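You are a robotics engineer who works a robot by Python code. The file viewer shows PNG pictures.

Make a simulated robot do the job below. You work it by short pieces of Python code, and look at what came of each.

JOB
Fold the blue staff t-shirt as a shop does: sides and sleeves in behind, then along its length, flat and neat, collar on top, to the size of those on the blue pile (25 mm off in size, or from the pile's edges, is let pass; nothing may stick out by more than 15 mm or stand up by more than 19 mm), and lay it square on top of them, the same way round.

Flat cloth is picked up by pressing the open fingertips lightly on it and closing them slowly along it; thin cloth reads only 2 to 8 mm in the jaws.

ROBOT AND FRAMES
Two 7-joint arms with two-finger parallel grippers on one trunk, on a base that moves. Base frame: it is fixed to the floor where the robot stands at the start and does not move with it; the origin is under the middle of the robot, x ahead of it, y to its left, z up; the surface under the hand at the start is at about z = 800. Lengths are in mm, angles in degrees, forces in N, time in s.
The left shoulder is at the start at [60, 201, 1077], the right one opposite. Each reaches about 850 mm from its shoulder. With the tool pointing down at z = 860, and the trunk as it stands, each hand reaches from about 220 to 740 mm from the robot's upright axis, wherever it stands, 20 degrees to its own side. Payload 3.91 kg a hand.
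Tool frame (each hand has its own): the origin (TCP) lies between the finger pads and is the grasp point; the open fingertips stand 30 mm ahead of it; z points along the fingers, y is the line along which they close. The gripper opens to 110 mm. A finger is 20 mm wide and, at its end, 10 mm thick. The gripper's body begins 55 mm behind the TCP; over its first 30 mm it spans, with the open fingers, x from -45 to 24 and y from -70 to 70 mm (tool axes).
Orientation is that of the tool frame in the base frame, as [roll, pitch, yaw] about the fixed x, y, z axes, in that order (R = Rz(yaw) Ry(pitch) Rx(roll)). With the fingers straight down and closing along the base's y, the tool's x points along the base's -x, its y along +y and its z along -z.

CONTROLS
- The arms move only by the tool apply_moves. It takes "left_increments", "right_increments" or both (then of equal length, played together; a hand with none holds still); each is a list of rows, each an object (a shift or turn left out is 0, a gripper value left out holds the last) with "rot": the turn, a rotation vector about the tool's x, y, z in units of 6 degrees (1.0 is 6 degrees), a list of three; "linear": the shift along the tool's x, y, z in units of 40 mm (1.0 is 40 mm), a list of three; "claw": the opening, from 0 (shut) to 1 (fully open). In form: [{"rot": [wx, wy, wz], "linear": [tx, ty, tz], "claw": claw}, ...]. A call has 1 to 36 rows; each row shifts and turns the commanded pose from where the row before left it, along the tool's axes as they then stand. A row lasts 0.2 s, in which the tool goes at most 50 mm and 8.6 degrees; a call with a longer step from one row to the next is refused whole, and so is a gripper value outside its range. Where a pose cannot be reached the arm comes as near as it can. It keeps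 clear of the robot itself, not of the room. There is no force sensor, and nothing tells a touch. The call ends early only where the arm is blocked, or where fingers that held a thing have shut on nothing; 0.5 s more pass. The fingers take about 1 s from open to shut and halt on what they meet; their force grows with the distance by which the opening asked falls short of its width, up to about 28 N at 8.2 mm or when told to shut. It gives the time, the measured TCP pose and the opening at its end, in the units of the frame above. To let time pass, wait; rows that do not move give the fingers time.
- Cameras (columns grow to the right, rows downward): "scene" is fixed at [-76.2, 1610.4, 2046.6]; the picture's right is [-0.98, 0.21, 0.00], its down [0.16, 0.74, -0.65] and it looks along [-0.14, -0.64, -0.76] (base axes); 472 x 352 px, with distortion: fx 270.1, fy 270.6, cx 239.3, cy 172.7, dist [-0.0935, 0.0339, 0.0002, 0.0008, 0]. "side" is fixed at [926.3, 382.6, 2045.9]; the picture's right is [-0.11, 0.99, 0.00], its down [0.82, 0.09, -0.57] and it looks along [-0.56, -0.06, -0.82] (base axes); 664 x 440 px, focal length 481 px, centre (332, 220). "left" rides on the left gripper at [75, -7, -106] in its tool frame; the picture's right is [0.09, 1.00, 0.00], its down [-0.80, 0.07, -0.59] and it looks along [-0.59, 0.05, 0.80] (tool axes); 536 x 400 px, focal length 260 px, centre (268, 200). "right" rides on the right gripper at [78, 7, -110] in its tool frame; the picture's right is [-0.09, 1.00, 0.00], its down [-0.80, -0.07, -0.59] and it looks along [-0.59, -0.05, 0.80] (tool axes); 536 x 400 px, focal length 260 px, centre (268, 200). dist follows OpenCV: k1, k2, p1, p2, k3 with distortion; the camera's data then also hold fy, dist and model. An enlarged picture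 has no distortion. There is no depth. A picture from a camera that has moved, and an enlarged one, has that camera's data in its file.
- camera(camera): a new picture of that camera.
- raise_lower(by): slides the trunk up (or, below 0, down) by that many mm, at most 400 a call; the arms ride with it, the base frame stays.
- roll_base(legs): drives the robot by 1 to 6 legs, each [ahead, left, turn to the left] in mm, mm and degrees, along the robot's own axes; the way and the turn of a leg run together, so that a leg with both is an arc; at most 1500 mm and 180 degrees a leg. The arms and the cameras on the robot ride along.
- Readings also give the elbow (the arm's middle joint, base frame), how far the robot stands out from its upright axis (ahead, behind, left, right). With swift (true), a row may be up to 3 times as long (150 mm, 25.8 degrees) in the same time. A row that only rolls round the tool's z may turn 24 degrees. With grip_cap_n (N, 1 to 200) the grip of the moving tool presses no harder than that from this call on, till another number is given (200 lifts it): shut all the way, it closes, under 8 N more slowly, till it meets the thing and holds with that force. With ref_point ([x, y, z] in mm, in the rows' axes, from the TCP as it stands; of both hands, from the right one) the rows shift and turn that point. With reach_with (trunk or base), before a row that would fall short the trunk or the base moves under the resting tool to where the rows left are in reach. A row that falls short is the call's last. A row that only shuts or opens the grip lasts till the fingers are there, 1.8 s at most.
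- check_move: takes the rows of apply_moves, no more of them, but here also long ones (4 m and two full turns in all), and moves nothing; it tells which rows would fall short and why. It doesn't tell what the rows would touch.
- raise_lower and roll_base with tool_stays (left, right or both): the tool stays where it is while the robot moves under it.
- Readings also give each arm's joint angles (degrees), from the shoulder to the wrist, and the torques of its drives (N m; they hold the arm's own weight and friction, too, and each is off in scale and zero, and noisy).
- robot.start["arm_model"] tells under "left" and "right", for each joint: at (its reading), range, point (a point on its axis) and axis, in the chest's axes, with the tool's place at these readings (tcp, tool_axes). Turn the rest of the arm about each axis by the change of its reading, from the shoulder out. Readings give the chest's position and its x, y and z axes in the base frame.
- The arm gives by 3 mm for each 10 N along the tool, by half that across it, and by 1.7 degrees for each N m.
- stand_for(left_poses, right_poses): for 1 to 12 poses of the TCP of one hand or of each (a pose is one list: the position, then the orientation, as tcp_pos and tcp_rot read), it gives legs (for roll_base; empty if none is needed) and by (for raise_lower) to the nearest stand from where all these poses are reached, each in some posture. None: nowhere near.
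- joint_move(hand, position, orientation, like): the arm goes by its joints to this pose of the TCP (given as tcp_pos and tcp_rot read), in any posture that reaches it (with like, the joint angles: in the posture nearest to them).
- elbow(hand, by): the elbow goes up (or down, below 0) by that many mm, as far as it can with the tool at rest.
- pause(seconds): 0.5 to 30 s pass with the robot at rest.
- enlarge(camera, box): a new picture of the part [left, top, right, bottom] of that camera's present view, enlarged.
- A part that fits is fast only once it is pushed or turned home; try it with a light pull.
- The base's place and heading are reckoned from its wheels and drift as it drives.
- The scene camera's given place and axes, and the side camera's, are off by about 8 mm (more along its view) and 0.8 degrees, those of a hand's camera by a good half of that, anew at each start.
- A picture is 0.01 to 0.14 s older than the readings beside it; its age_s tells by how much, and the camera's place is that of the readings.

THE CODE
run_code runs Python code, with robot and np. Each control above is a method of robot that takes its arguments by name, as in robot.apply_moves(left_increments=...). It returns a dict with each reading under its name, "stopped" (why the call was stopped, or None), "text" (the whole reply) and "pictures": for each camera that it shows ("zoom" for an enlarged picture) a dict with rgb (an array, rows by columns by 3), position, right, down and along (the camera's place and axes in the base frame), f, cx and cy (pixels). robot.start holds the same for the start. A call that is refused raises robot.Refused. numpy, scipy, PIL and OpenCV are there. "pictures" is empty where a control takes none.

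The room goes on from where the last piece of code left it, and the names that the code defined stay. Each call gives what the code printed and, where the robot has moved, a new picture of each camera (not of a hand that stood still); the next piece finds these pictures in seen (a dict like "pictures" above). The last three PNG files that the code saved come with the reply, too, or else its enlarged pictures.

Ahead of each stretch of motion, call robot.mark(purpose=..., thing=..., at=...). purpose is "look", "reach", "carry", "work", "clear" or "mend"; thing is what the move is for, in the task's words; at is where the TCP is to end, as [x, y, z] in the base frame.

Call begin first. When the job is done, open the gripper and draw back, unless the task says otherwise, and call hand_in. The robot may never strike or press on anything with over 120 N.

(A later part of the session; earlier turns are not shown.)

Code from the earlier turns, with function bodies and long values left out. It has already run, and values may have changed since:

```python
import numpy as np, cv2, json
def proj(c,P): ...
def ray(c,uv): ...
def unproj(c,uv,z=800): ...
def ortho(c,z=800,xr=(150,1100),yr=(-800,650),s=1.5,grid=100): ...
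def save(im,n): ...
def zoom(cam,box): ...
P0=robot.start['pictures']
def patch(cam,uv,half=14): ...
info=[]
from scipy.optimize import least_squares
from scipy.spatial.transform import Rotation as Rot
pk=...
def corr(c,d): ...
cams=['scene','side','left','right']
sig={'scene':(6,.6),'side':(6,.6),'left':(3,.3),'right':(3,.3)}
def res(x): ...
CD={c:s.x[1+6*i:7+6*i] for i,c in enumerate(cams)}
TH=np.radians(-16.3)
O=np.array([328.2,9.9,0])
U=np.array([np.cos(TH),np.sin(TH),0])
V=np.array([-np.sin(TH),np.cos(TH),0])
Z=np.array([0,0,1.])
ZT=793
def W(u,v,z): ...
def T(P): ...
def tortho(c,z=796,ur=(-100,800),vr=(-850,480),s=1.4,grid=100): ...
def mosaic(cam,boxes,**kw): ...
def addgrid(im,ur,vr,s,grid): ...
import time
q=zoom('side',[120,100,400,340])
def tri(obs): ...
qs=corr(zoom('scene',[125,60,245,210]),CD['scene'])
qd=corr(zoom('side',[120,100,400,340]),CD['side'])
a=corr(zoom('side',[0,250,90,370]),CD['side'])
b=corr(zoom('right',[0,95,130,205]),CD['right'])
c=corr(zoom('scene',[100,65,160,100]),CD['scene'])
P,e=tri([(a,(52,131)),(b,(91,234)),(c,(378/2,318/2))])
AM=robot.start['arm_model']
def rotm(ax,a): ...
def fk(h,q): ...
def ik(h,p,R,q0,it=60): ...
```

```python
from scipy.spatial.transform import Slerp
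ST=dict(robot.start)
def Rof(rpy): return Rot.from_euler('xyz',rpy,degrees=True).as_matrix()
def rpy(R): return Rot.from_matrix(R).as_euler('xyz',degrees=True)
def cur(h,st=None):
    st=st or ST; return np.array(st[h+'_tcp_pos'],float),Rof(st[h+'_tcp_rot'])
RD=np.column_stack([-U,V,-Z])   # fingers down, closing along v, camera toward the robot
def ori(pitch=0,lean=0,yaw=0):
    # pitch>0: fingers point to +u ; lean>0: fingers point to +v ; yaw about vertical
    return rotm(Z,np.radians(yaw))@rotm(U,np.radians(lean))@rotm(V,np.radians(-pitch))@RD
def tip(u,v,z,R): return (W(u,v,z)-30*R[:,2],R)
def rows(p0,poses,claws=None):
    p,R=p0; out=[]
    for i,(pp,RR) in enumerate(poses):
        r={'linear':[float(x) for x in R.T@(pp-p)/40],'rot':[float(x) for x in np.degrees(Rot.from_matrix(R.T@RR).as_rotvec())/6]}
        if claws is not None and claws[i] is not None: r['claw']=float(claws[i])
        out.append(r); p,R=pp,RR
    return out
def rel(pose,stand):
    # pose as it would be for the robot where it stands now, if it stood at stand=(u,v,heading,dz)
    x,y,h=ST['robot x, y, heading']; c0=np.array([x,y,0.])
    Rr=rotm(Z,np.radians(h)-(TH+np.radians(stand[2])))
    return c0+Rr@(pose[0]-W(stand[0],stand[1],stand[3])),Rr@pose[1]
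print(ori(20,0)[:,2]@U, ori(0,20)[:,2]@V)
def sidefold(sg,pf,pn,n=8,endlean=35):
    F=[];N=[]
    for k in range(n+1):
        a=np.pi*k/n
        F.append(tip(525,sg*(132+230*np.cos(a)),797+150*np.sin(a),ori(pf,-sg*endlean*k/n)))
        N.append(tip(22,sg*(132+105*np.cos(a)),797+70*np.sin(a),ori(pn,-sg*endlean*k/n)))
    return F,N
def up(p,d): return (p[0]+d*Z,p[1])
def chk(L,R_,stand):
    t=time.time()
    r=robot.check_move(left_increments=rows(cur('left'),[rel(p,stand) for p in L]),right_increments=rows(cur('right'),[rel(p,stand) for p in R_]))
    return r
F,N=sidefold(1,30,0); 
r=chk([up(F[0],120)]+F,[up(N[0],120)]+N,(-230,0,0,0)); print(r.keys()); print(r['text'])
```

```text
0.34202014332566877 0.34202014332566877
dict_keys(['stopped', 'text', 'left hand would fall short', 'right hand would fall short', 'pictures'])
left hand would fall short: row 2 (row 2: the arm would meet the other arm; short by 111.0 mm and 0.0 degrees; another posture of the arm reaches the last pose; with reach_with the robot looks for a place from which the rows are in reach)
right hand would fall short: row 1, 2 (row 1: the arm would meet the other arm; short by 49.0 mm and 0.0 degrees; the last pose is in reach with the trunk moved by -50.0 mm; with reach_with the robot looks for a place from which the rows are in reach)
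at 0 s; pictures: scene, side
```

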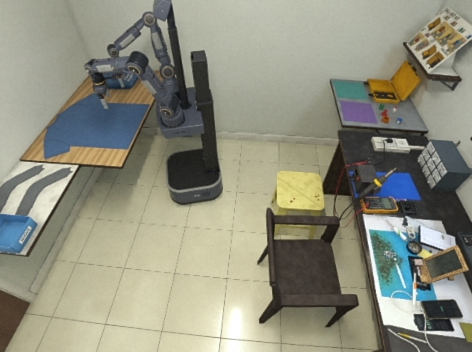

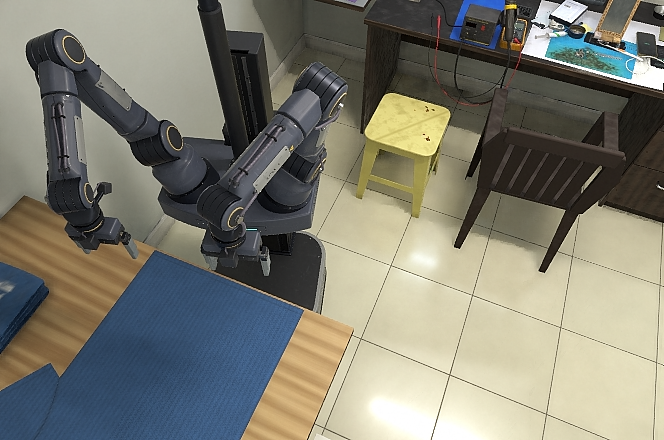

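```python
def toR(P,stand):
    Rr=rotm(Z,-(TH+np.radians(stand[2]))); return Rr@(P-W(stand[0],stand[1],1076+stand[3])),Rr
def seg(a,b,n): return a+(b-a)*np.linspace(0,1,n)[:,None]
def armballs(h,pose,stand,sw):
    sgn=1 if h=='left' else -1
    p,Rr=toR(pose[0],stand); R=Rr@pose[1]
    S=np.array([58.4,201.5*sgn,0]); Wp=p-205*R[:,2]; d=np.linalg.norm(Wp-S)
    if d>640 or d<190: return None
    n=(Wp-S)/d; a=(338**2-312**2+d*d)/(2*d); r=np.sqrt(338**2-a*a)
    e1=Z-n*n[2]; e1/=np.linalg.norm(e1); e2=np.cross(e1,n)*sgn
    E=S+a*n+r*(np.cos(np.radians(sw))*e1+np.sin(np.radians(sw))*e2)
    f=(Wp-E)/312; bend=np.degrees(np.arccos(f@R[:,2]))
    if bend>110: return None
    pts=np.vstack([seg(S,E,6),seg(E,Wp,6)[1:],[p-140*R[:,2]],[p+R@[-10,y,-80] for y in(-40,0,40)],[p+R@[78,0,-110]],[p],[p-30*R[:,2]]])
    rad=np.array([85,60,55,55,55,65,55,50,50,50,58,48,38,38,38,32,25,25.])
    return pts,rad,d
def boxd(P,lo,hi): return np.linalg.norm(np.maximum(0,np.maximum(np.array(lo)-P,P-np.array(hi))),axis=1)
def bodyclr(pts,rad):
    P=pts[3:];r=rad[3:]
    c=[boxd(P,(-120,-237,-246),(150,237,-170))-r,boxd(P,(-120,-130,-246),(185,130,-170))-r,boxd(P,(-290,-70,-900),(-130,70,700))-r,boxd(P,(-20,0,-170),(-20,0,800))-r-35]
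    for s_ in(1,-1):
        for q_ in seg(np.array([58,146*s_,-151.]),np.array([58,201*s_,0.]),3): c.append(np.linalg.norm(P-q_,axis=1)-r-88)
    return np.min(c)
def pairclr(L,R_,stand,sws=(10,30)):
    A=[armballs('left',L,stand,s_) for s_ in sws];B=[armballs('right',R_,stand,s_) for s_ in sws]
    best=-999
    for a_ in A:
        if a_ is None: continue
        ca=bodyclr(*a_[:2])
        for b_ in B:
            if b_ is None: continue
            c=(np.linalg.norm(a_[0][:,None]-b_[0][None],axis=2)-a_[1][:,None]-b_[1][None]).min()
            best=max(best,min(c,ca,bodyclr(*b_[:2]),(650-a_[2])*1.5,(650-b_[2])*1.5))
    return best
def roomclr(stand):
    h=np.radians(stand[2]); R2=np.array([[np.cos(h),-np.sin(h)],[np.sin(h),np.cos(h)]])
    m=np.array([[x,y] for x in(-120,-290) for y in(-80,80)])@R2.T+stand[:2]
    m3=np.c_[m,np.zeros(4)]
    c=min(boxd(m3,(-10,-760,0),(720,398,0)).min(),boxd(m3,(270,405,0),(720,1400,0)).min())
    b=np.array([[x,y] for x in(-170,170) for y in(-170,170)])@R2.T+stand[:2]
    return min(c,(b[:,1]-125+745).min())
def search(L,R_,us,vs,hs,dz=0,top=8,sws=(10,30)):
    out=[]
    for h in hs:
        for u in us:
            for v in vs:
                st=np.array([u,v,h,dz],float); c=min(roomclr(st),150)
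                for a_,b_ in zip(L,R_):
                    if c<0: break
                    c=min(c,pairclr(a_,b_,st,sws))
                if c>0: out.append((round(c),u,v,h))
    out.sort(reverse=True); return out[:top],len(out)
t=time.time()
for sg,far in((1,'left'),(-1,'left'),(1,'right'),(-1,'right')):
  for pf in(10,25):
    F,N=sidefold(sg,pf,0,n=2)
    L,R_=(F,N) if far=='left' else (N,F)
    hs=range(-90,-9,15) if far=='left' else range(15,91,15)
    print(sg,far,pf,search(L,R_,range(-280,41,40),range(-520,561,40),hs,top=6),time.time()-t)
```

```text
1 left 10 ([(60, 40, 560, -90), (60, 0, 560, -90), (60, -40, 560, -90), (60, -80, 560, -90), (59, 0, 560, -75), (52, -40, 560, -75)], 32) 1.6825532913208008
1 left 25 ([(60, 40, 560, -90), (60, 0, 560, -90), (60, -40, 560, -75), (60, -40, 560, -90), (60, -80, 560, -90), (60, -120, 560, -90)], 50) 3.3520572185516357
-1 left 10 ([(15, -80, 160, -75), (2, 40, 280, -90)], 2) 4.348963975906372
-1 left 25 ([(30, -120, 200, -90), (29, -160, 160, -90), (27, -200, 160, -90), (25, -120, 160, -75), (23, -80, 200, -75), (20, -160, 200, -90)], 16) 5.32676362991333
1 right 10 ([(15, -80, -160, 75)], 1) 6.419218301773071
1 right 25 ([(30, -120, -200, 90), (29, -160, -160, 90), (27, -200, -160, 90), (25, -120, -160, 75), (23, -80, -200, 75), (20, -160, -200, 90)], 14) 7.632869482040405
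-1 right 10 ([(1, -240, -400, 75)], 1) 8.419922113418579
-1 right 25 ([(12, -280, -400, 75), (10, -280, -440, 90), (6, -280, -320, 60), (5, -280, -360, 75), (2, -240, -360, 60), (1, -240, -400, 75)], 6) 9.2568678855896
at 0 s; pictures: none, as the robot has not moved
```

```python
def sidefold(sg,pf,pn,n=8,endlean=30,f=120):
    F=[];N=[]
    for k in range(n+1):
        a=np.pi*k/n
        F.append(tip(520,sg*(f+(345-f)*np.cos(a)),797+150*np.sin(a),ori(pf,sg*endlean*k/n)))
        N.append(tip(22,sg*(f+(222-f)*np.cos(a)),797+70*np.sin(a),ori(pn,sg*endlean*k/n)))
    return F,N
t=time.time()
for sg in(1,-1):
  for pf,el in((0,0),(10,15),(20,30),(20,15)):
    F,N=sidefold(sg,pf,0,n=2,endlean=el)
    print(sg,pf,el,search(F,N,range(-200,121,40),range(80,601,40),range(-100,-49,10),dz=40,top=5),time.time()-t)
cs=corr(P0['scene'],CD['scene'])
for p in[(259,263),(260,324),(275,245),(330,326)]: print(T(unproj(cs,p,0)).round())
```

```text
1 0 0 ([(39, 80, 520, -100), (35, 120, 520, -90), (35, 80, 520, -90), (32, 40, 520, -100), (28, 80, 560, -100)], 12) 1.62933349609375
1 10 15 ([(21, 120, 520, -100), (21, 80, 520, -100), (7, 120, 480, -100), (0, 80, 480, -100)], 4) 3.2877557277679443
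1 20 30 ([(0, 80, 480, -100)], 1) 4.8893537521362305
1 20 15 ([(39, 80, 520, -100), (22, 40, 520, -100), (0, 80, 480, -100)], 3) 6.288615703582764
-1 0 0 ([(26, 80, 320, -100), (21, 120, 320, -100), (2, 120, 280, -90), (2, 80, 280, -90), (2, 40, 280, -90)], 5) 7.038092374801636
-1 10 15 ([(26, 120, 320, -90), (26, 80, 320, -100), (26, 40, 320, -100), (21, 120, 320, -100), (2, 120, 280, -90)], 8) 7.845162868499756
-1 20 30 ([(21, 120, 360, -100), (11, 80, 320, -100), (7, 80, 320, -90), (7, 40, 320, -100), (3, 0, 320, -100)], 5) 8.541703224182129
-1 20 15 ([(26, 80, 320, -100), (26, 40, 320, -100), (26, 0, 320, -100), (23, 80, 320, -90), (21, 120, 360, -100)], 10) 9.145697355270386
[-922.  623.    0.]
[-946. 1057.    0.]
[-1046.   463.     0.]
[-1426.  1038.    -0.]
at 0 s; pictures: none, as the robot has not moved
```

```python
for p in[(570,531),(638,526),(563,468)]: print('mast foot',[unproj(qs,(p[0]/2,p[1]/2),zz).round() for zz in(200,250)])
for p in[(546/1.4,398/1.4),(465/1.4,385/1.4),(557/1.4,345/1.4)]: print('side foot',[unproj(qd,p,zz).round() for zz in(200,250)])
print(tri([(qs,(570/2,531/2)),(qd,(546/1.4,398/1.4))]))
q=corr(zoom('scene',[0,110,240,290]),CD['scene'])
for p in[(331,215),(120,567),(160,440),(125,408)]: print('white',[T(unproj(q,(p[0]/2,p[1]/2),zz)).round() for zz in(760,795,860)])
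print(tri([(q,(331/2,215/2)),(corr(P0['side'],CD['side']),(314,425))]), T(tri([(q,(331/2,215/2)),(corr(P0['side'],CD['side']),(314,425))])[0]))
```

```text
mast foot [array([-80.,  50., 200.]), array([-80.,  92., 250.])]
mast foot [array([-212.,   64.,  200.]), array([-208.,  106.,  250.])]
mast foot [array([ -86., -119.,  200.]), array([-86., -72., 250.])]
side foot [array([-107.,   88.,  200.]), array([-79.,  96., 250.])]
side foot [array([-116.,  -56.,  200.]), array([-87., -44., 250.])]
side foot [array([-216.,   89.,  200.]), array([-185.,   97.,  250.])]
(array([-79.06404485,  95.27097567, 252.09600902]), [array([-0.2,  0.3]), array([-0.2, -0.5])])
white [array([308., 379., 760.]), array([277., 407., 795.]), array([219., 460., 860.])]
white [array([ 292., 1004.,  760.]), array([ 261., 1015.,  795.]), array([ 204., 1036.,  860.])]
white [array([349., 819., 760.]), array([317., 836., 795.]), array([257., 866., 860.])]
white [array([432., 773., 760.]), array([398., 790., 795.]), array([333., 823., 860.])]
(array([698.62161139, 322.06900088, 801.15181663]), [array([ 2.3, -1.8]), array([2. , 3.4])]) [267.91717677 403.58647362 801.15181663]
at 0 s; pictures: 038_zoom.png
```

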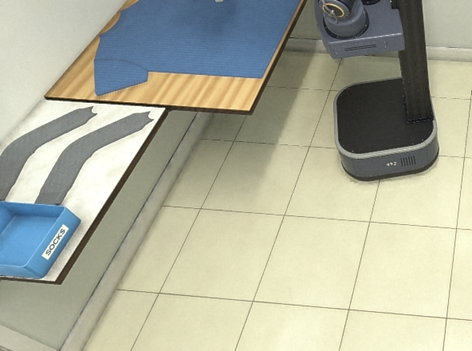

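```python
def roomclr(stand):
    h=np.radians(stand[2]); R2=np.array([[np.cos(h),-np.sin(h)],[np.sin(h),np.cos(h)]])
    m=np.array([[x,y] for x in(-80,-145,-210) for y in(-95,0,95)])@R2.T+stand[:2]
    m3=np.c_[m,np.zeros(len(m))]
    c=min(boxd(m3,(-10,-760,0),(720,398,0)).min(),boxd(m3,(260,403,0),(720,1020,0)).min())
    b=np.array([[x,y] for x in(-170,170) for y in(-170,170)])@R2.T+stand[:2]
    return min(c,(b[:,1]-125+745).min())
t=time.time()
for sg,vs in((1,range(380,601,20)),(-1,range(60,421,20))):
  for pf,el in((15,15),(25,15),(25,30),(35,30)):
    F,N=sidefold(sg,pf,0,n=2,endlean=el)
    print(sg,pf,el,search(F,N,range(-200,121,20),vs,range(-105,-59,10),dz=40,top=5),time.time()-t)
F,N=sidefold(1,15,0,n=2,endlean=30)
print('grasp only',search(F[:2],N[:2],range(-200,121,40),range(380,601,20),range(-105,-59,10),dz=40,top=12))
print('end only',search(F[1:],N[1:],range(-200,121,40),range(200,601,20),range(-105,-59,10),dz=40,top=12))
```

```text
1 15 15 ([(34, 80, 520, -105), (33, 60, 520, -105), (28, 40, 520, -105), (26, 120, 520, -95), (22, 80, 540, -105)], 20) 2.785646677017212
1 25 15 ([(34, 100, 520, -95), (34, 80, 540, -105), (34, 80, 520, -105), (33, 60, 520, -105), (32, 60, 540, -105)], 23) 4.551181077957153
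1 25 30 ([(17, 80, 500, -105)], 1) 6.215299129486084
1 35 30 ([(14, 60, 500, -105), (9, 40, 500, -105)], 2) 7.80467677116394
-1 15 15 ([(15, 80, 360, -105), (14, 100, 360, -105), (13, 120, 340, -95), (13, 100, 340, -95)], 4) 10.086730480194092
-1 25 15 ([(15, 80, 360, -105), (15, 60, 360, -105), (15, 40, 360, -105), (14, 100, 360, -105), (13, 100, 340, -95)], 6) 12.383861064910889
-1 25 30 ([(15, 80, 360, -105), (15, 60, 360, -105), (15, 40, 360, -105), (14, 100, 360, -105), (13, 100, 340, -95)], 6) 14.600364923477173
-1 35 30 ([(15, 80, 360, -105), (15, 60, 360, -105), (15, 40, 360, -105), (15, 20, 360, -105), (14, 100, 380, -105)], 9) 17.722341775894165
grasp only ([(60, 120, 600, -65), (60, 120, 600, -75), (60, 120, 580, -65), (60, 120, 580, -75), (60, 80, 600, -65), (60, 80, 600, -75), (60, 80, 600, -85), (60, 80, 600, -95), (60, 80, 580, -75), (60, 80, 580, -85), (60, 80, 580, -95), (60, 80, 560, -85)], 252)
end only ([(60, 80, 420, -95), (60, 40, 420, -105), (58, 80, 400, -95), (57, 40, 440, -105), (56, 0, 420, -105), (54, 40, 400, -95), (51, 0, 400, -95), (50, 80, 400, -85), (48, 40, 420, -95), (48, 40, 400, -105), (47, 120, 400, -85), (40, 80, 440, -95)], 94)
at 0 s; pictures: none, as the robot has not moved
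```

```python
for hd in(-90,-80,-70):
  u0={-90:-150,-80:-135,-70:-120}[hd]
  for pf in(15,25):
    for sg in(1,-1):
        F,N=sidefold(sg,pf,0,n=4,endlean=30)
        s_=[]
        for k in(0,1,2,3,4):
            ok=[(v,round(pairclr(F[k],N[k],np.array([u0,v,hd,40.])))) for v in range(-100,701,20)]
            ok=[o for o in ok if o[1]>15]
            s_.append((ok[0][0],ok[-1][0]) if ok else None)
        print(hd,u0,round(roomclr(np.array([u0,200,hd,0.]))),pf,sg,s_)
```

```text
-90 -150 45 15 1 [(480, 700), (420, 700), (340, 600), (260, 420), (220, 300)]
-90 -150 45 15 -1 [(40, 180), (80, 300), (160, 480), (260, 600), (320, 660)]
-90 -150 45 25 1 [(480, 700), (420, 700), (340, 620), (260, 440), (220, 340)]
-90 -150 45 25 -1 [(40, 220), (80, 320), (160, 500), (260, 600), (320, 660)]
-80 -135 45 15 1 [(480, 700), (440, 700), (340, 580), (260, 400), (220, 280)]
-80 -135 45 15 -1 [(40, 160), (80, 280), (160, 460), (260, 640), (320, 700)]
-80 -135 45 25 1 [(480, 700), (440, 700), (340, 620), (260, 420), (220, 320)]
-80 -135 45 25 -1 [(40, 200), (80, 300), (160, 480), (260, 660), (320, 700)]
-70 -120 48 15 1 [(480, 700), (420, 700), (320, 560), (240, 380), (200, 260)]
-70 -120 48 15 -1 [(20, 140), (80, 240), (160, 440), (240, 620), (300, 700)]
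-70 -120 48 25 1 [(480, 700), (420, 700), (320, 580), (240, 400), (200, 300)]
-70 -120 48 25 -1 [(20, 160), (80, 280), (160, 460), (240, 640), (300, 700)]
at 0 s; pictures: none, as the robot has not moved
```

```python
def upd(r,show=True):
    global ST
    for k,v in r.items():
        if k not in('pictures','text'): ST[k]=v
    if show:
        print('stopped:',r.get('stopped'),'clock',r.get('clock'),'stand',standnow().round(1))
        for h in('left','right'):
            p,R=cur(h); print(h,'tip',T(p+30*R[:,2]).round(1),'w',ST[h+'_gripper_width'],'q',ST[h+'_joint angles'])
    return r
def standnow():
    x,y,h=ST['robot x, y, heading']; t=T([x,y,0]); return np.array([t[0],t[1],h-np.degrees(TH),ST['chest position'][2]-1076])
def legto(u,v,h):
    s0=standnow(); d=np.array([u-s0[0],v-s0[1]]); th=np.radians(h-s0[2])
    a=-np.radians(s0[2])-th/2; d=np.array([[np.cos(a),-np.sin(a)],[np.sin(a),np.cos(a)]])@d/np.sinc(th/2/np.pi)
    return [float(d[0]),float(d[1]),float(np.degrees(th))]
robot.mark(purpose='reach',thing='left sleeve and hem corner of the blue staff t-shirt',at=[float(x) for x in W(520,345,825)])
r=upd(robot.raise_lower(by=40))
lg=legto(-135,505,-80); print(lg)
r=upd(robot.roll_base(legs=[[x/2 for x in lg]])); print(r['text'])
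```

```text
stopped: None clock 1.1 stand [-309.  -102.4   16.5   40.4]
left tip [  65.7  135.6 1131.7] w 109.9 q [-22.7, 19.0, 1.2, 91.9, -19.1, 78.2, 29.4]
right tip [ 120.3 -210.6 1057.3] w 109.9 q [-6.7, 9.6, -0.2, 111.0, -22.2, 63.6, 17.4]
[-193.81489353015365, 686.3757480549283, -96.5]
stopped: None clock 4.1 stand [-355.3  239.6  -32.2   40.5]
left tip [  69.   113.5 1132.8] w 109.9 q [-22.8, 18.9, 1.2, 91.9, -19.1, 78.3, 29.4]
right tip [-154.2 -156.2 1057.8] w 109.9 q [-6.8, 9.6, -0.1, 111.0, -22.2, 63.6, 17.4]
clock: 4.1
left_tcp_pos: [426.3, 99.5, 1162.8]
left_tcp_rot: [-180.0, 0.0, 131.4]
left_gripper_width: 109.9
left_joint angles: [-22.8, 18.9, 1.2, 91.9, -19.1, 78.3, 29.4]
left_joint torques: [-4.18, -9.44, 1.6, -5.93, 0.03, 0.0, -0.03]
left_elbow: [361.0, 400.0, 1432.0]
right_tcp_pos: [136.3, -96.8, 1087.8]
right_tcp_rot: [179.9, 0.0, 131.3]
right_gripper_width: 109.9
right_joint angles: [-6.8, 9.6, -0.1, 111.0, -22.2, 63.6, 17.4]
right_joint torques: [-2.87, -7.29, 2.08, -5.4, 0.0, 0.04, -0.01]
right_elbow: [-104.0, 49.0, 1432.0]
trunk travel left (down, up): [-561.0, 29.0]
robot x, y, heading: [54.4, 339.6, -48.5]
stands out: [480.0, 290.0, 340.0, 380.0]
chest position: [52.3, 339.6, 1116.5]
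chest axes: [[0.6615, -0.7499, -0.0014], [0.7499, 0.6615, 0.0001], [0.0008, -0.0011, 1.0]]
at 4 s; pictures: scene, right, left, side
```

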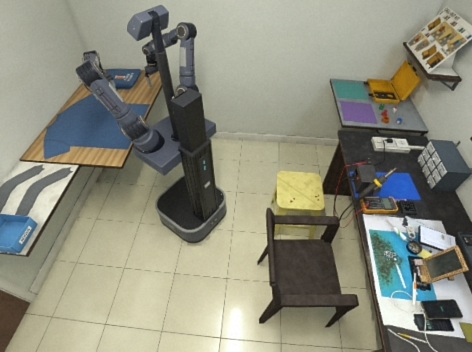

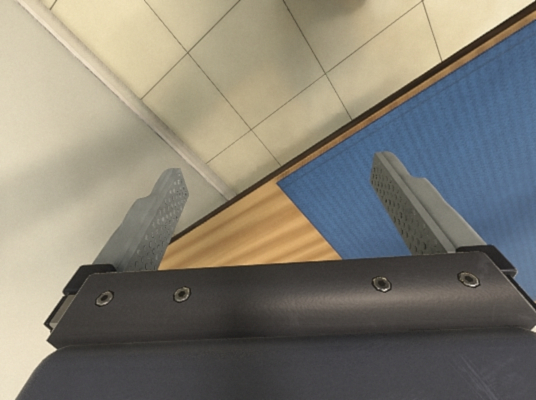

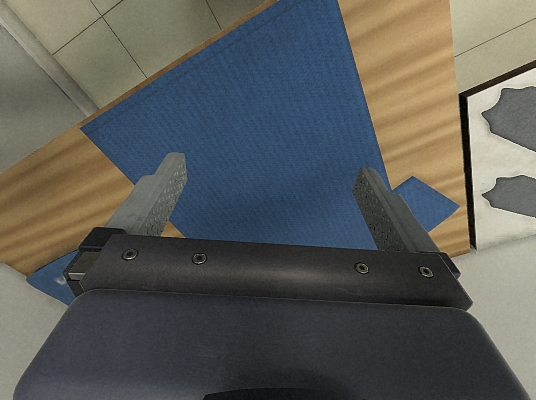

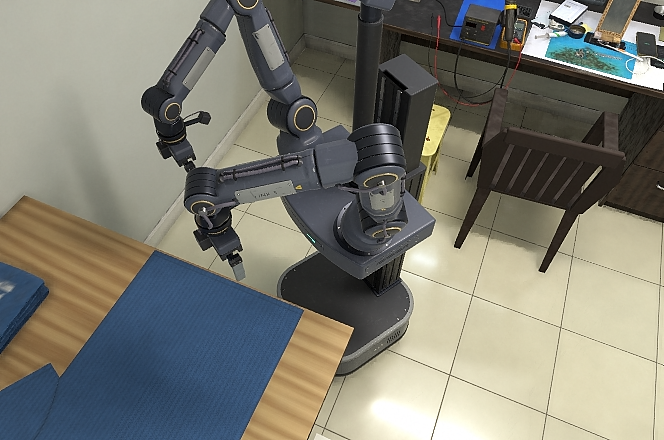

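```python
P1=dict(seen)
pz=zoom('scene',[85,55,160,105]); save(cv2.resize(pz['rgb'],None,fx=2.2,fy=2.2,interpolation=cv2.INTER_CUBIC),'z1.png')
save(tortho(corr(pz,CD['scene']),z=822,ur=(150,650),vr=(-780,-380),s=0.6,grid=50),'z2.png')
def montage(items,name='m.png'):
    tiles=[];inf=[]
    for n,cam,uv in items:
        base=seen[cam]; q=patch(cam,uv)
        p=proj(q,base['position']+ray(base,uv)*1000)
        x0=int(round(p[0]))-50;y0=int(round(p[1]))-50
        im=cv2.copyMakeBorder(q['rgb'],100,100,100,100,cv2.BORDER_CONSTANT)[y0+100:y0+200,x0+100:x0+200]
        im=cv2.resize(im,None,fx=2,fy=2,interpolation=cv2.INTER_CUBIC)
        cv2.putText(im,n+' '+cam,(2,12),0,0.45,(255,0,0),1); cv2.drawMarker(im,(100,100),(255,0,0),cv2.MARKER_CROSS,8,1)
        tiles.append(im); inf.append((n,cam,q,x0,y0))
    while len(tiles)%5: tiles.append(np.zeros_like(tiles[0]))
    save(np.vstack([np.hstack(tiles[i:i+5]) for i in range(0,len(tiles),5)]),name); return inf
ps=lambda u,v: tuple(proj(corr(seen['scene'],CD['scene']),W(u,v,796)))
inf1=montage([('hemR','left',(81,128)),('hemR','right',(277,183)),('pitL','left',(392,190)),('slvL','left',(413,176)),('tipL','left',(460,207)),
 ('pitL','scene',ps(418,248)),('slvL','scene',ps(398,295)),('tipL','scene',ps(535,374)),('tabFL','scene',ps(718,392)),('tabFL','left',(470,254)),
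 ('colL','scene',ps(705,73)),('colR','scene',ps(705,-81)),('whiteC','left',(467,98)),('whiteC','scene',ps(277,407))])
```

```text
at 4 s; pictures: z1.png, z2.png, m.png
```

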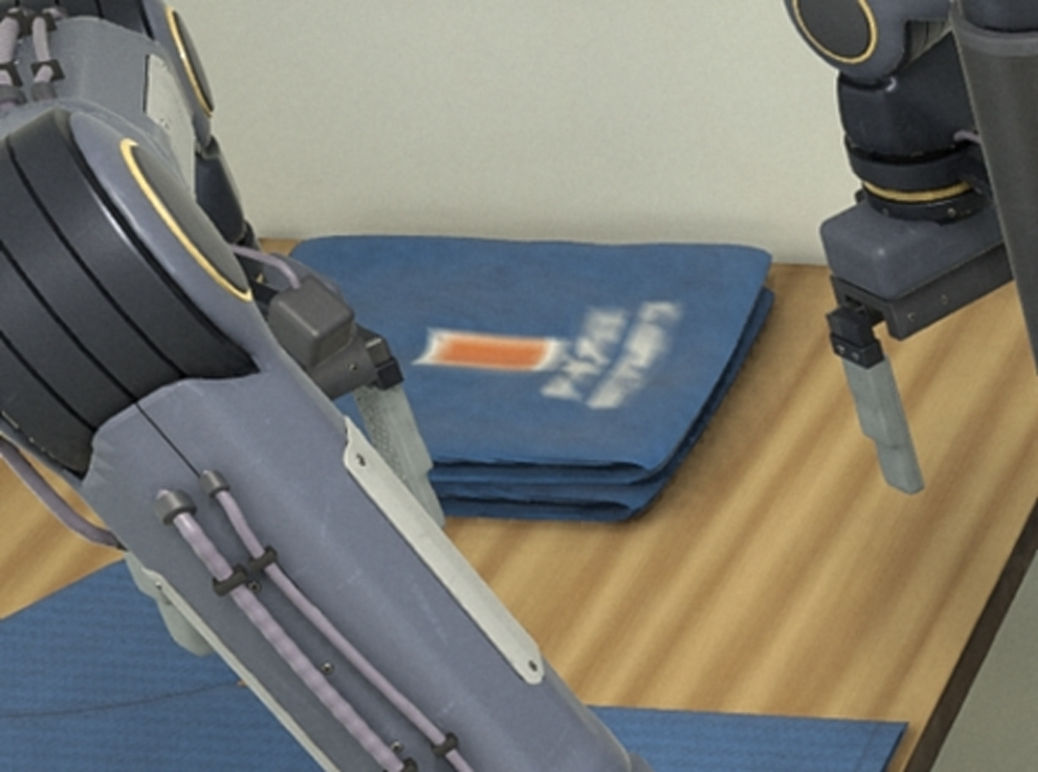

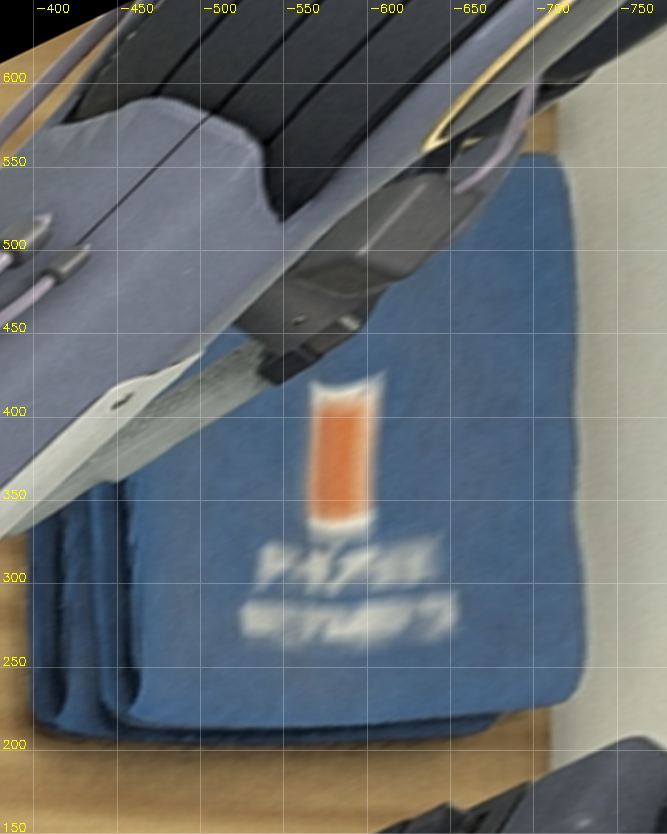

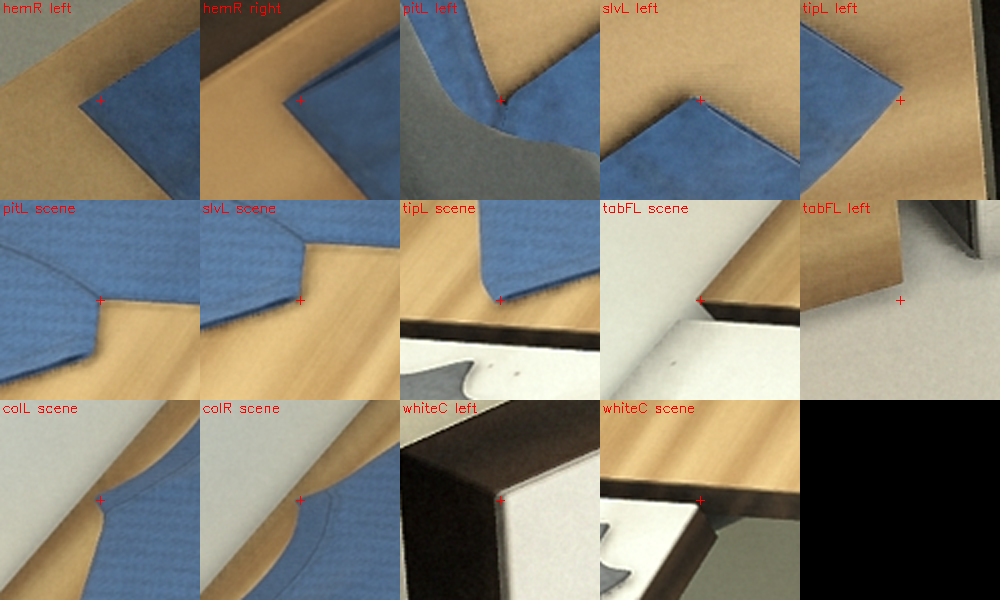

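```python
def addobs(inf,pk,grp):
    for (n,cam,q,x0,y0),p in zip(inf,pk):
        if p is not None: OB.append((n,cam,{k:v for k,v in q.items() if k!='rgb'},(x0+p[0]/2,y0+p[1]/2),grp))
OB=[]; addobs(info,pk,0)
addobs(inf1,[(79,106),(83,103),(104,102),(94,95),(104,88),(101,100),(98,96),(92,99),(99,100),(103,83),None,None,None,None],1)
r=upd(robot.roll_base(legs=[legto(-135,505,-80)]))
```

```text
stopped: None clock 6.8 stand [-142.3  501.1  -80.4   40.5]
left tip [  48.5  100.1 1132.4] w 109.9 q [-22.7, 19.0, 1.2, 91.8, -19.1, 78.3, 29.4]
right tip [-301.4   85.9 1057.4] w 109.9 q [-6.8, 9.7, -0.2, 110.9, -22.2, 63.6, 17.4]
at 7 s; pictures: scene, right, left, side
```

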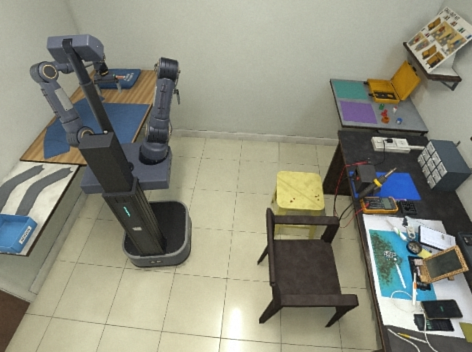

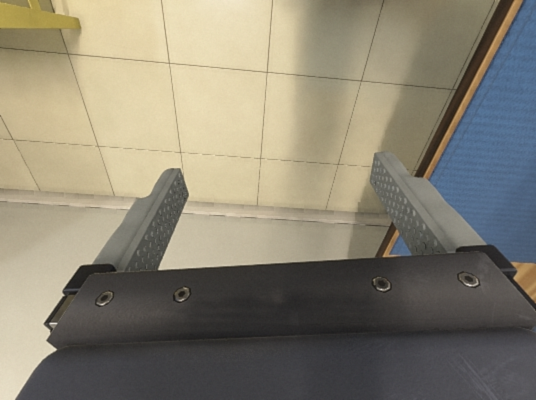

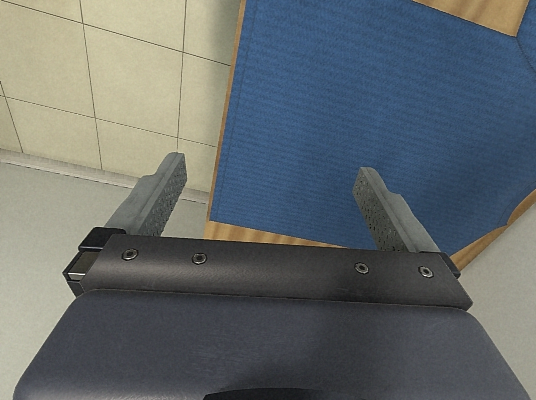

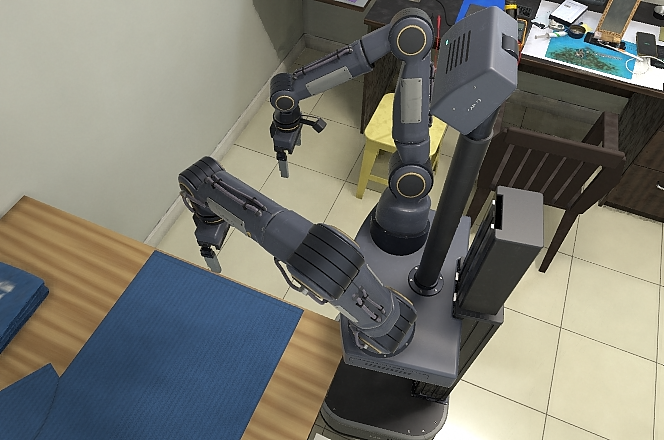

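```python
P2=dict(seen)
pz2=zoom('scene',[85,55,160,105]); save(tortho(corr(pz2,CD['scene']),z=822,ur=(150,650),vr=(-780,-380),s=0.6,grid=50),'z2.png')
inf2=montage([('hemR','left',(210,220)),('pitL','left',(517,37)),('colR','left',(506,227))])
```

```text
at 7 s; pictures: z2.png, m.png
```

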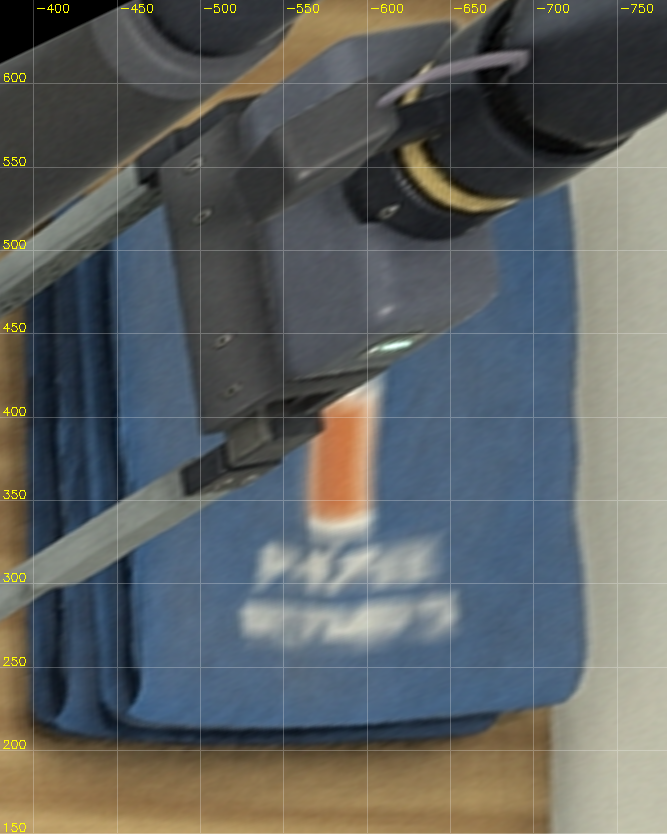

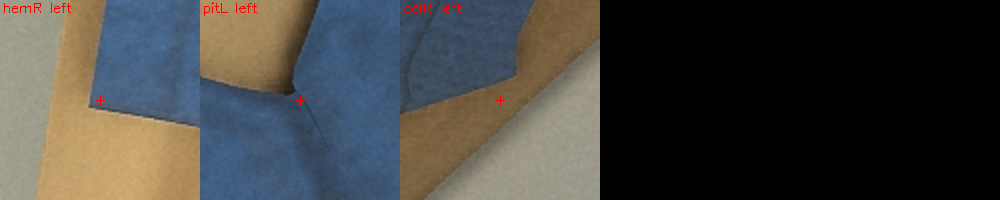

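```python
addobs(inf2,[(89,107),(94,92),(116,75)],2); addobs([i for i in inf1 if i[0]=='colR'],[(101,99)],1)
def corr2(c,d):
    M=np.column_stack([c['right'],c['down'],c['along']]); R=Rot.from_rotvec(M@np.radians(d[3:6])).as_matrix(); c=dict(c)
    c['position']=c['position']+M@d[:3]
    for k in('right','down','along'): c[k]=R@c[k]
    return c
def drift(c,g):
    R=rotm(Z,np.radians(g[2])); c=dict(c); c['position']=O+R@(c['position']-O)+np.r_[g[:2],0]
    for k in('right','down','along'): c[k]=R@c[k]
    return c
def BA(zprior=(800,10),verbose=True):
    global CE,DR,PT,ZT
    names=sorted(set(o[0] for o in OB)); G=max(o[4] for o in OB)
    def unpack(x): return x[0],{c:x[1+6*i:7+6*i] for i,c in enumerate(cams)},np.vstack([np.zeros(3),x[25:25+3*G].reshape(-1,3)]),x[25+3*G:].reshape(-1,2)
    def res(x,pr=False):
        zt,ce,dr,pt=unpack(x); r=[(zt-zprior[0])/zprior[1]]
        for c in cams: r+=list(ce[c][:3]/sig[c][0])+list(ce[c][3:]/sig[c][1])
        r+=list((np.diff(dr,axis=0)/[6,6,0.6]).ravel())
        for n,cam,q,uv,g in OB:
            c=corr2(q,ce[cam])
            if cam in('left','right'): c=drift(c,dr[g])
            P=np.r_[pt[names.index(n)],zt+(0 if n.startswith('tab') else 3)]
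            e=(proj(c,P)-uv)/q['f']*np.linalg.norm(P-c['position'])
            if pr: print(n,cam,g,e.round(1))
            r+=list(e/(1.0 if cam in('left','right') else 1.5))
        return r
    x0=np.r_[795,np.zeros(24+3*G),np.concatenate([unproj(*[o for o in OB if o[0]==n][0][2:4])[:2] for n in names])]
    s=least_squares(res,x0,loss='soft_l1',f_scale=2); ZT,CE,DR,pt=unpack(s.x); PT={n:np.r_[p,ZT] for n,p in zip(names,pt)}
    print('zt',ZT,'+-',np.sqrt(np.linalg.inv(s.jac.T@s.jac)[0,0]),'cost',s.cost)
    if verbose:
        for c in cams: print(c,CE[c].round(2))
        print(DR.round(2))
        for n in names: print(n,T(PT[n])[:2].round(1))
BA()
```

```text
zt 797.8580959884413 +- 4.196322406374029 cost 12.086566755040376
scene [-1.15  2.61  1.44 -0.66 -0.46 -0.42]
side [ 0.86  0.76 -0.14 -0.06  0.03 -0.35]
left [-0.14 -0.03 -8.93 -0.01 -0.38  0.03]
right [-0.01 -1.3   3.21  0.14  0.08 -0.01]
[[ 0.    0.    0.  ]
 [ 3.08  3.78 -0.4 ]
 [ 6.98  6.55 -0.46]]
colR [697.9 -86.2]
hemL [ -5.2 246.5]
hemR [  -6.6 -248.2]
pitL [412.7 243.5]
pitR [ 405.7 -252.2]
slvL [394.6 289. ]
slvR [ 386.9 -298.9]
tabFL [716.7 383.9]
tabNL [-12.5 392. ]
tabNR [ -14.5 -760.6]
tipL [531.3 371.8]
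at 7 s; pictures: none, as the robot has not moved
```

```python
tiles=[];FZ={}
for h in('left','right'):
    p,R=cur(h); row=[]
    for s_,box in((-1,[130,140,220,230]),(1,[345,140,435,230])):
        q=zoom(h,box); FZ[h,s_]=(q,p,R); im=q['rgb'].copy()
        w=ST[h+'_gripper_width']/2
        for x in(-10,10):
            for y in(w,w+10):
                a_=proj(q,p+R@[x,s_*y,30]);b_=proj(q,p+R@[x,s_*y,0]); cv2.line(im,tuple(int(round(v)) for v in a_),tuple(int(round(v)) for v in b_),(255,0,0) if y==w else (0,255,0),1)
        row.append(im); print(h,s_,q['f'],[proj(q,p+R@[x,s_*w,30]).round(1) for x in(-10,10)])
    tiles.append(np.hstack(row))
save(np.vstack(tiles),'m.png')
```

```text
left -1 1155.0 [array([275. , 148.7]), array([255.5,  11.4])]
left 1 1155.0 [array([112.4, 206.9]), array([155.9,  79.2])]
right -1 1155.0 [array([313.7, 203.4]), array([272.6,  81. ])]
right 1 1155.0 [array([120. , 144.4]), array([137. ,  12.5])]
at 7 s; pictures: m.png
```

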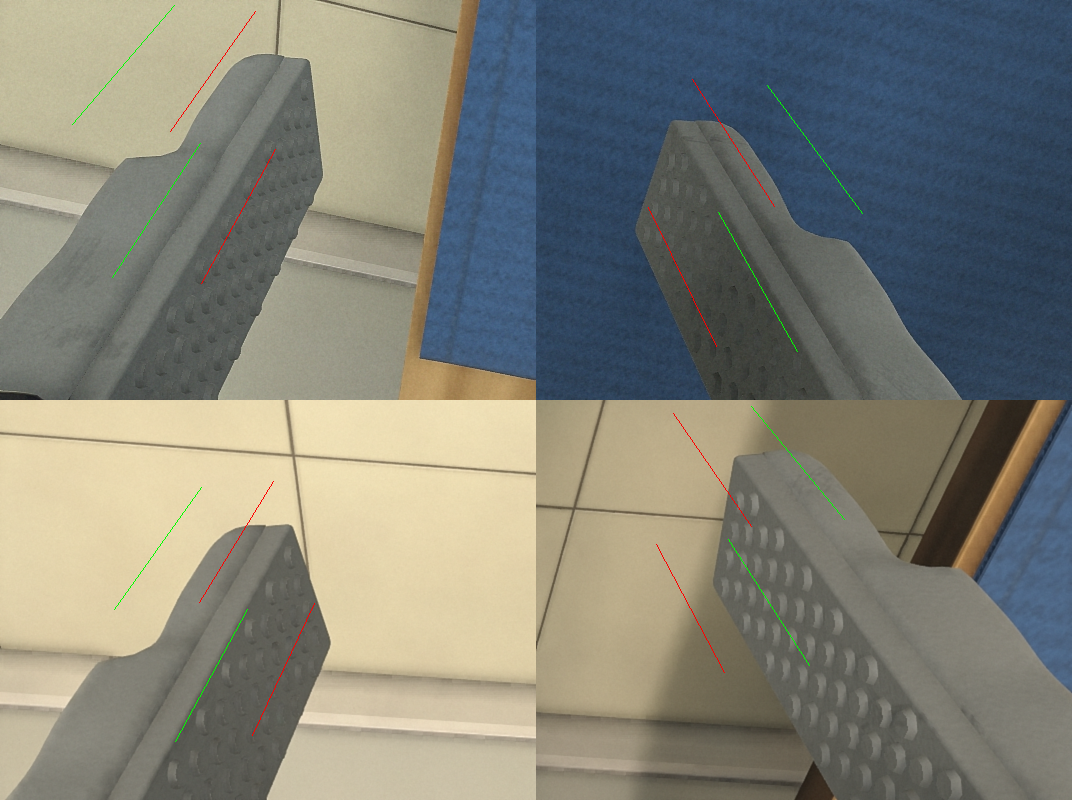

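```python
FO=[('left',-1,1,(309.5,60)),('left',-1,-1,(323,178)),('left',1,1,(136,121)),('left',1,-1,(100,231)),
    ('right',-1,1,(291.5,125)),('right',-1,-1,(331,243)),('right',1,1,(199,57)),('right',1,-1,(177,185))]
def BA(zprior=(800,10),verbose=True):
    global CE,DR,PT,ZT
    names=sorted(set(o[0] for o in OB)); G=max(o[4] for o in OB)
    def unpack(x): return x[0],{c:x[1+6*i:7+6*i] for i,c in enumerate(cams)},np.vstack([np.zeros(3),x[25:25+3*G].reshape(-1,3)]),x[25+3*G:-1].reshape(-1,2)
    def res(x,pr=False):
        zt,ce,dr,pt=unpack(x); r=[(zt-zprior[0])/zprior[1]]
        for c in cams: r+=list(ce[c][:3]/sig[c][0])+list(ce[c][3:]/sig[c][1])
        r+=list((np.diff(dr,axis=0)/[6,6,0.6]).ravel())
        for n,cam,q,uv,g in OB:
            c=corr2(q,ce[cam])
            if cam in('left','right'): c=drift(c,dr[g])
            P=np.r_[pt[names.index(n)],zt+(0 if n.startswith('tab') else 3)]
            e=(proj(c,P)-uv)/q['f']*np.linalg.norm(P-c['position'])
            if pr: print(n,cam,g,e.round(1))
            r+=list(e/(1.0 if cam in('left','right') else 1.5))
        for h,s_,sx,uv in FO:
            q,p,R=FZ[h,s_]; e=(proj(corr2(q,ce[h]),p+R@[sx*x[-1],s_*55,30])-uv)/7
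            if pr: print(h,e.round(2))
            r+=list(e/0.3)
        return r
    x0=np.r_[795,np.zeros(24+3*G),np.concatenate([unproj(*[o for o in OB if o[0]==n][0][2:4])[:2] for n in names]),9]
    s=least_squares(res,x0,loss='soft_l1',f_scale=2); ZT,CE,DR,pt=unpack(s.x); PT={n:np.r_[p,ZT] for n,p in zip(names,pt)}
    print('zt',ZT,'+-',np.sqrt(np.linalg.inv(s.jac.T@s.jac)[0,0]),'cost',s.cost,'a',s.x[-1])
    if verbose:
        res(s.x,verbose>1)
        for c in cams: print(c,CE[c].round(2))
        print(DR.round(2))
        for n in names: print(n,T(PT[n])[:2].round(1))
BA(verbose=2)
```

```text
zt 797.7087332666869 +- 1.6012978911580436 cost 18.899314796020455 a 9.495803254915971
hemL left 0 [-0.2 -0.1]
hemL side 0 [0.1 0.2]
hemL scene 0 [0.2 0.7]
tabNL left 0 [0.1 0.1]
tabNL side 0 [ 0.1 -0.2]
tabNL scene 0 [-0.1 -0.6]
pitR right 0 [0.4 0.6]
pitR left 0 [-0.3 -0. ]
pitR side 0 [ 0.1 -0.5]
slvR right 0 [-0.  -0.5]
slvR side 0 [-0.1  0.6]
hemR side 0 [-0.1 -0.2]
hemR scene 0 [ 0.5 -0.5]
tabNR side 0 [0. 0.]
hemR left 1 [ 0.1 -0.3]
hemR right 1 [-0.   0.1]
pitL left 1 [-0.1 -0.1]
slvL left 1 [-0.4 -0. ]
tipL left 1 [0.1 0.8]
pitL scene 1 [-0.5 -1. ]
slvL scene 1 [-0.3  1.2]
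tipL scene 1 [1.2 1.5]
tabFL scene 1 [-0.3 -1.8]
tabFL left 1 [ 0.3 -0.3]
hemR left 2 [ 0.5 -0. ]
pitL left 2 [-0.1 -0.2]
colR left 2 [-0.2  0.1]
colR scene 1 [-0.5  0.6]
left [-0.08  0.14]
left [ 0.01 -0.03]
left [ 0.08 -0.06]
left [ 0.02 -0.07]
right [ 0.04 -0.06]
right [-0.01  0.07]
right [-0.06 -0.04]
right [-0.04 -0.02]
scene [ 0.96  2.53 -1.14 -0.6  -0.32 -0.44]
side [ 0.91 -0.38 -0.91  0.12  0.01 -0.31]
left [ -0.98  -2.81 -13.49   0.17  -0.44   0.  ]
right [-5.23 -6.59  7.44 -0.02  0.09 -0.13]
[[ 0.    0.    0.  ]
 [ 2.24 -0.43 -0.39]
 [ 1.22 -1.42 -0.38]]
colR [691.9 -88.9]
hemL [-10.5 243.6]
hemR [ -12.6 -253. ]
pitL [407.4 240.9]
pitR [ 401.3 -257. ]
slvL [389.3 286.6]
slvR [ 382.3 -303. ]
tabFL [710.7 381.4]
tabNL [-17.7 389.4]
tabNR [ -21.1 -768.1]
tipL [525.7 369.5]
at 7 s; pictures: none, as the robot has not moved
```

```python
O_drift=O.copy()
def drift(c,g,inv=False):
    R=rotm(Z,np.radians(g[2])); c=dict(c); t=np.r_[g[:2],0]
    if inv: R=R.T; c['position']=O_drift+R@(c['position']-t-O_drift)
    else: c['position']=O_drift+R@(c['position']-O_drift)+t
    for k in('right','down','along'): c[k]=R@c[k]
    return c
O_true=(PT['hemL']+PT['hemR'])/2*[1,1,0]; TH_true=TH+np.radians(-0.45)
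def setframe(g):
    global O,TH,U,V,RD,GD
    GD=np.array(g,float); R=rotm(Z,np.radians(g[2])).T
    O=O_drift+R@(O_true-np.r_[g[:2],0]-O_drift); TH=TH_true-np.radians(g[2])
    U=np.array([np.cos(TH),np.sin(TH),0]); V=np.array([-np.sin(TH),np.cos(TH),0]); RD=np.column_stack([-U,V,-Z])
def cal(cam,q):
    c=corr2(q,CE[cam]); return c if cam in('left','right') else drift(c,GD,True)
setframe([0,0,0]); LM={n:T(p) for n,p in PT.items()}
for n in LM: print(n,LM[n].round(1))
setframe(DR[2]); print(standnow())
CMD={h:cur(h) for h in('left','right')}
def path(p0,wps,n):
    # smooth path through waypoints, n rows, eased
    from scipy.interpolate import PchipInterpolator,CubicSpline
    P=np.array([p0[0]]+[w[0] for w in wps]); Rs=Rot.from_matrix([p0[1]]+[w[1] for w in wps])
    d=np.maximum(np.linalg.norm(np.diff(P,axis=0),axis=1),5*np.degrees((Rs[1:]*Rs[:-1].inv()).magnitude()))+1e-6
    s=np.r_[0,np.cumsum(d)]/d.sum(); t=np.arange(1,n+1)/n; t=0.6*t+0.4*(0.5-0.5*np.cos(np.pi*t)); t=np.clip(t,0,s[-1])
    f=PchipInterpolator(s,P); sl=Slerp(s,Rs)
    return [(f(x),sl(x).as_matrix()) for x in t]
def mkrows(L=None,R_=None,cl=None,cr=None):
    kw={}
    def cs(c,n): return None if c is None else (c if isinstance(c,(list,np.ndarray)) else [c]*n)
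    if L is not None: kw['left_increments']=rows(CMD['left'],L,cs(cl,len(L)))
    if R_ is not None: kw['right_increments']=rows(CMD['right'],R_,cs(cr,len(R_)))
    return kw
def check(L=None,R_=None):
    kw=mkrows(L,R_)
    for k,v in kw.items(): print(k,'max step',round(max(np.linalg.norm(r['linear']) for r in v)*40,1),round(max(np.linalg.norm(r['rot']) for r in v)*6,1))
    print(robot.check_move(**kw)['text'].split('\nat ')[0])
def go(L=None,R_=None,cl=None,cr=None,**k):
    r=robot.apply_moves(**mkrows(L,R_,cl,cr),**k); upd(r)
    for h,p in(('left',L),('right',R_)):
        if p is not None: CMD[h]=p[-1] if not r['stopped'] else cur(h)
        e=cur(h)[0]-CMD[h][0]; print(h,'err',np.array([e@U,e@V,e[2]]).round(1),np.degrees(Rot.from_matrix(cur(h)[1]@CMD[h][1].T).magnitude()).round(1),'tq',ST[h+'_joint torques'])
    if r['stopped']: print(r['text'])
    return r
RF=ori(18,0); RN=ori(0,0)
hl=tip(525,342,ZT+45,RF); hr=tip(17,218,ZT+45,RN)
L=path(CMD['left'],[tip(380,300,1010,ori(10,0,-25)),hl],18); R_=path(CMD['right'],[tip(-90,175,960,ori(0,0,-30)),hr],18)
check(L,R_)
```

```text
colR [704.1 -78.7 797.7]
hemL [ -0.9 248.3 797.7]
hemR [   0.9 -248.3  797.7]
pitL [417.  248.9 797.7]
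pitR [ 414.9 -249.1  797.7]
slvL [398.5 294.5 797.7]
slvR [ 396.2 -295.2  797.7]
tabFL [719.2 391.7 797.7]
tabNL [ -9.3 394.1 797.7]
tabNR [  -3.5 -763.5  797.7]
tipL [534.3 378.4 797.7]
[-129.80167703  504.7305132   -80.32537763   40.5       ]
left_increments max step 40.4 6.0
right_increments max step 26.6 5.7
every row is in reach
at 7 s; pictures: scene, side
```

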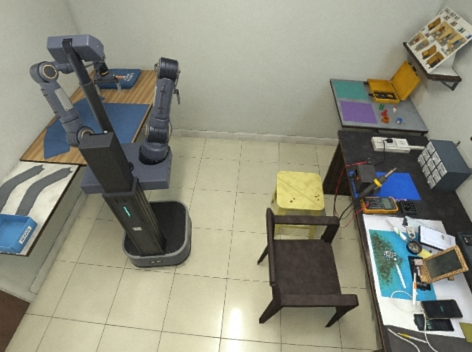

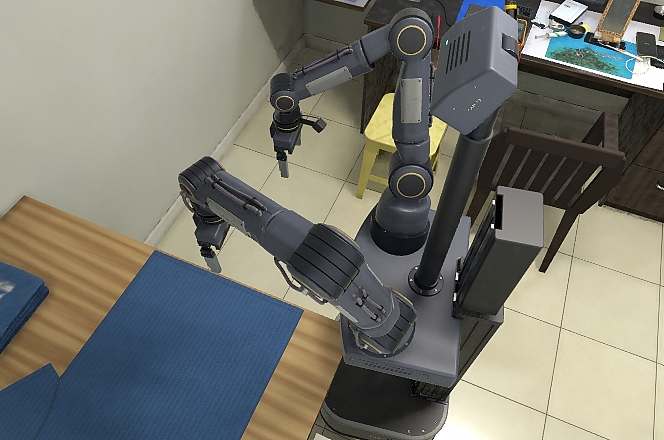

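```python
RF=ori(0,0)
hl=tip(525,342,ZT+30,RF); hr=tip(17,218,ZT+30,RN)
L=path(CMD['left'],[tip(380,300,1000,ori(0,0,-25)),hl],18); R_=path(CMD['right'],[tip(-90,175,950,ori(0,0,-30)),hr],18)
robot.mark(purpose='reach',thing='left sleeve and hem corner of the blue staff t-shirt',at=[float(x) for x in hl[0]])
r=go(L,R_,cl=list(np.linspace(1,0.4,18)),cr=list(np.linspace(1,0.4,18)))
def overlay(h,pts,name,box=None):
    q=r['pictures'][h] if box is None else zoom(h,box)
    c=cal(h,q); im=q['rgb'].copy()
    for P in pts:
        u=proj(c,P); cv2.drawMarker(im,(int(round(u[0]-.5)),int(round(u[1]-.5))),(255,0,0),cv2.MARKER_CROSS,9,1)
    save(im,name)
```

```text
stopped: None clock 11.5 stand [-129.9  504.8  -80.2   40.5]
left tip [525.3 343.2 827.4] w 44.1 q [43.6, 40.0, -28.8, 87.7, 14.9, 38.4, 6.4]
right tip [ 18.4 218.2 827.4] w 44.1 q [-36.9, 63.7, 11.5, 106.4, -48.1, 34.4, 8.7]
left err [ 0.3  1.2 -0.3] 0.2 tq [-3.22, -17.42, -1.59, -4.19, -0.05, 0.1, -0.03]
right err [ 1.3  0.4 -0.3] 0.4 tq [-4.04, -14.54, 2.61, -2.46, 0.02, 0.04, -0.02]
at 12 s; pictures: scene, right, left, side
```

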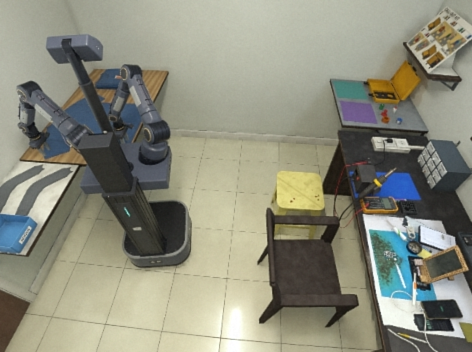

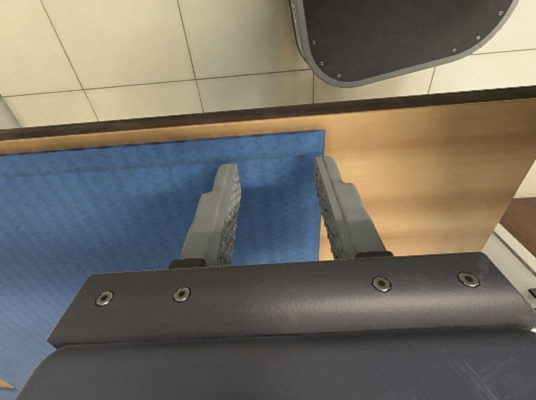

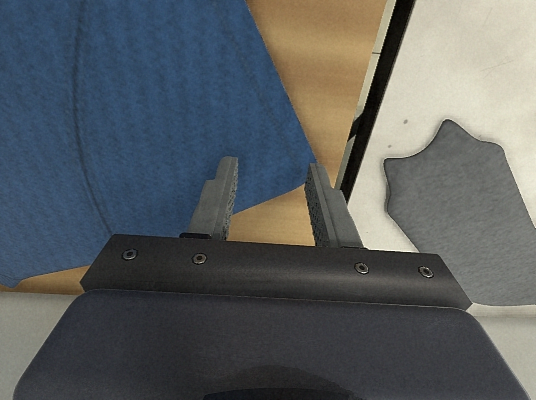

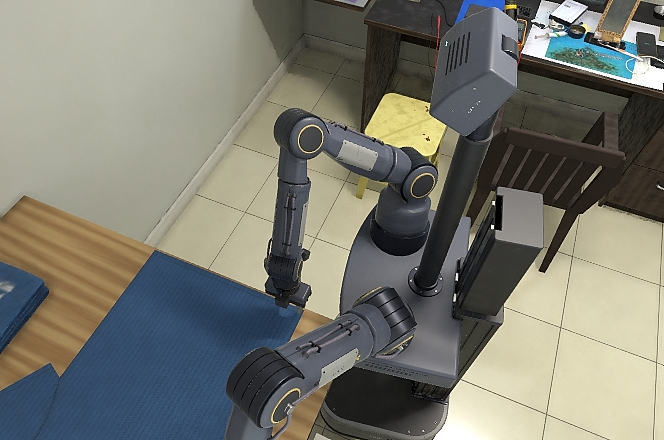

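```python
P3=dict(seen)
cl_=cal('left',seen['left']); cr_=cal('right',seen['right'])
print('hemL',T(unproj(cr_,(325,130),ZT+3)).round(1), 'tabNL',proj(cr_,W(*LM['tabNL'])))
a=tortho(cl_,z=ZT+3,ur=(400,680),vr=(180,460),s=0.55,grid=50); b=tortho(cr_,z=ZT+3,ur=(-60,220),vr=(130,410),s=0.55,grid=50)
save(np.hstack([a,b]),'m.png')
pz3=zoom('scene',[85,55,160,105]); save(tortho(cal('scene',pz3),z=828,ur=(150,650),vr=(-780,-380),s=0.6,grid=50),'z2.png')
```

```text
hemL [  4.1 250.  800.7] tabNL [576.27065259  85.39330763]
at 12 s; pictures: m.png, z2.png
```

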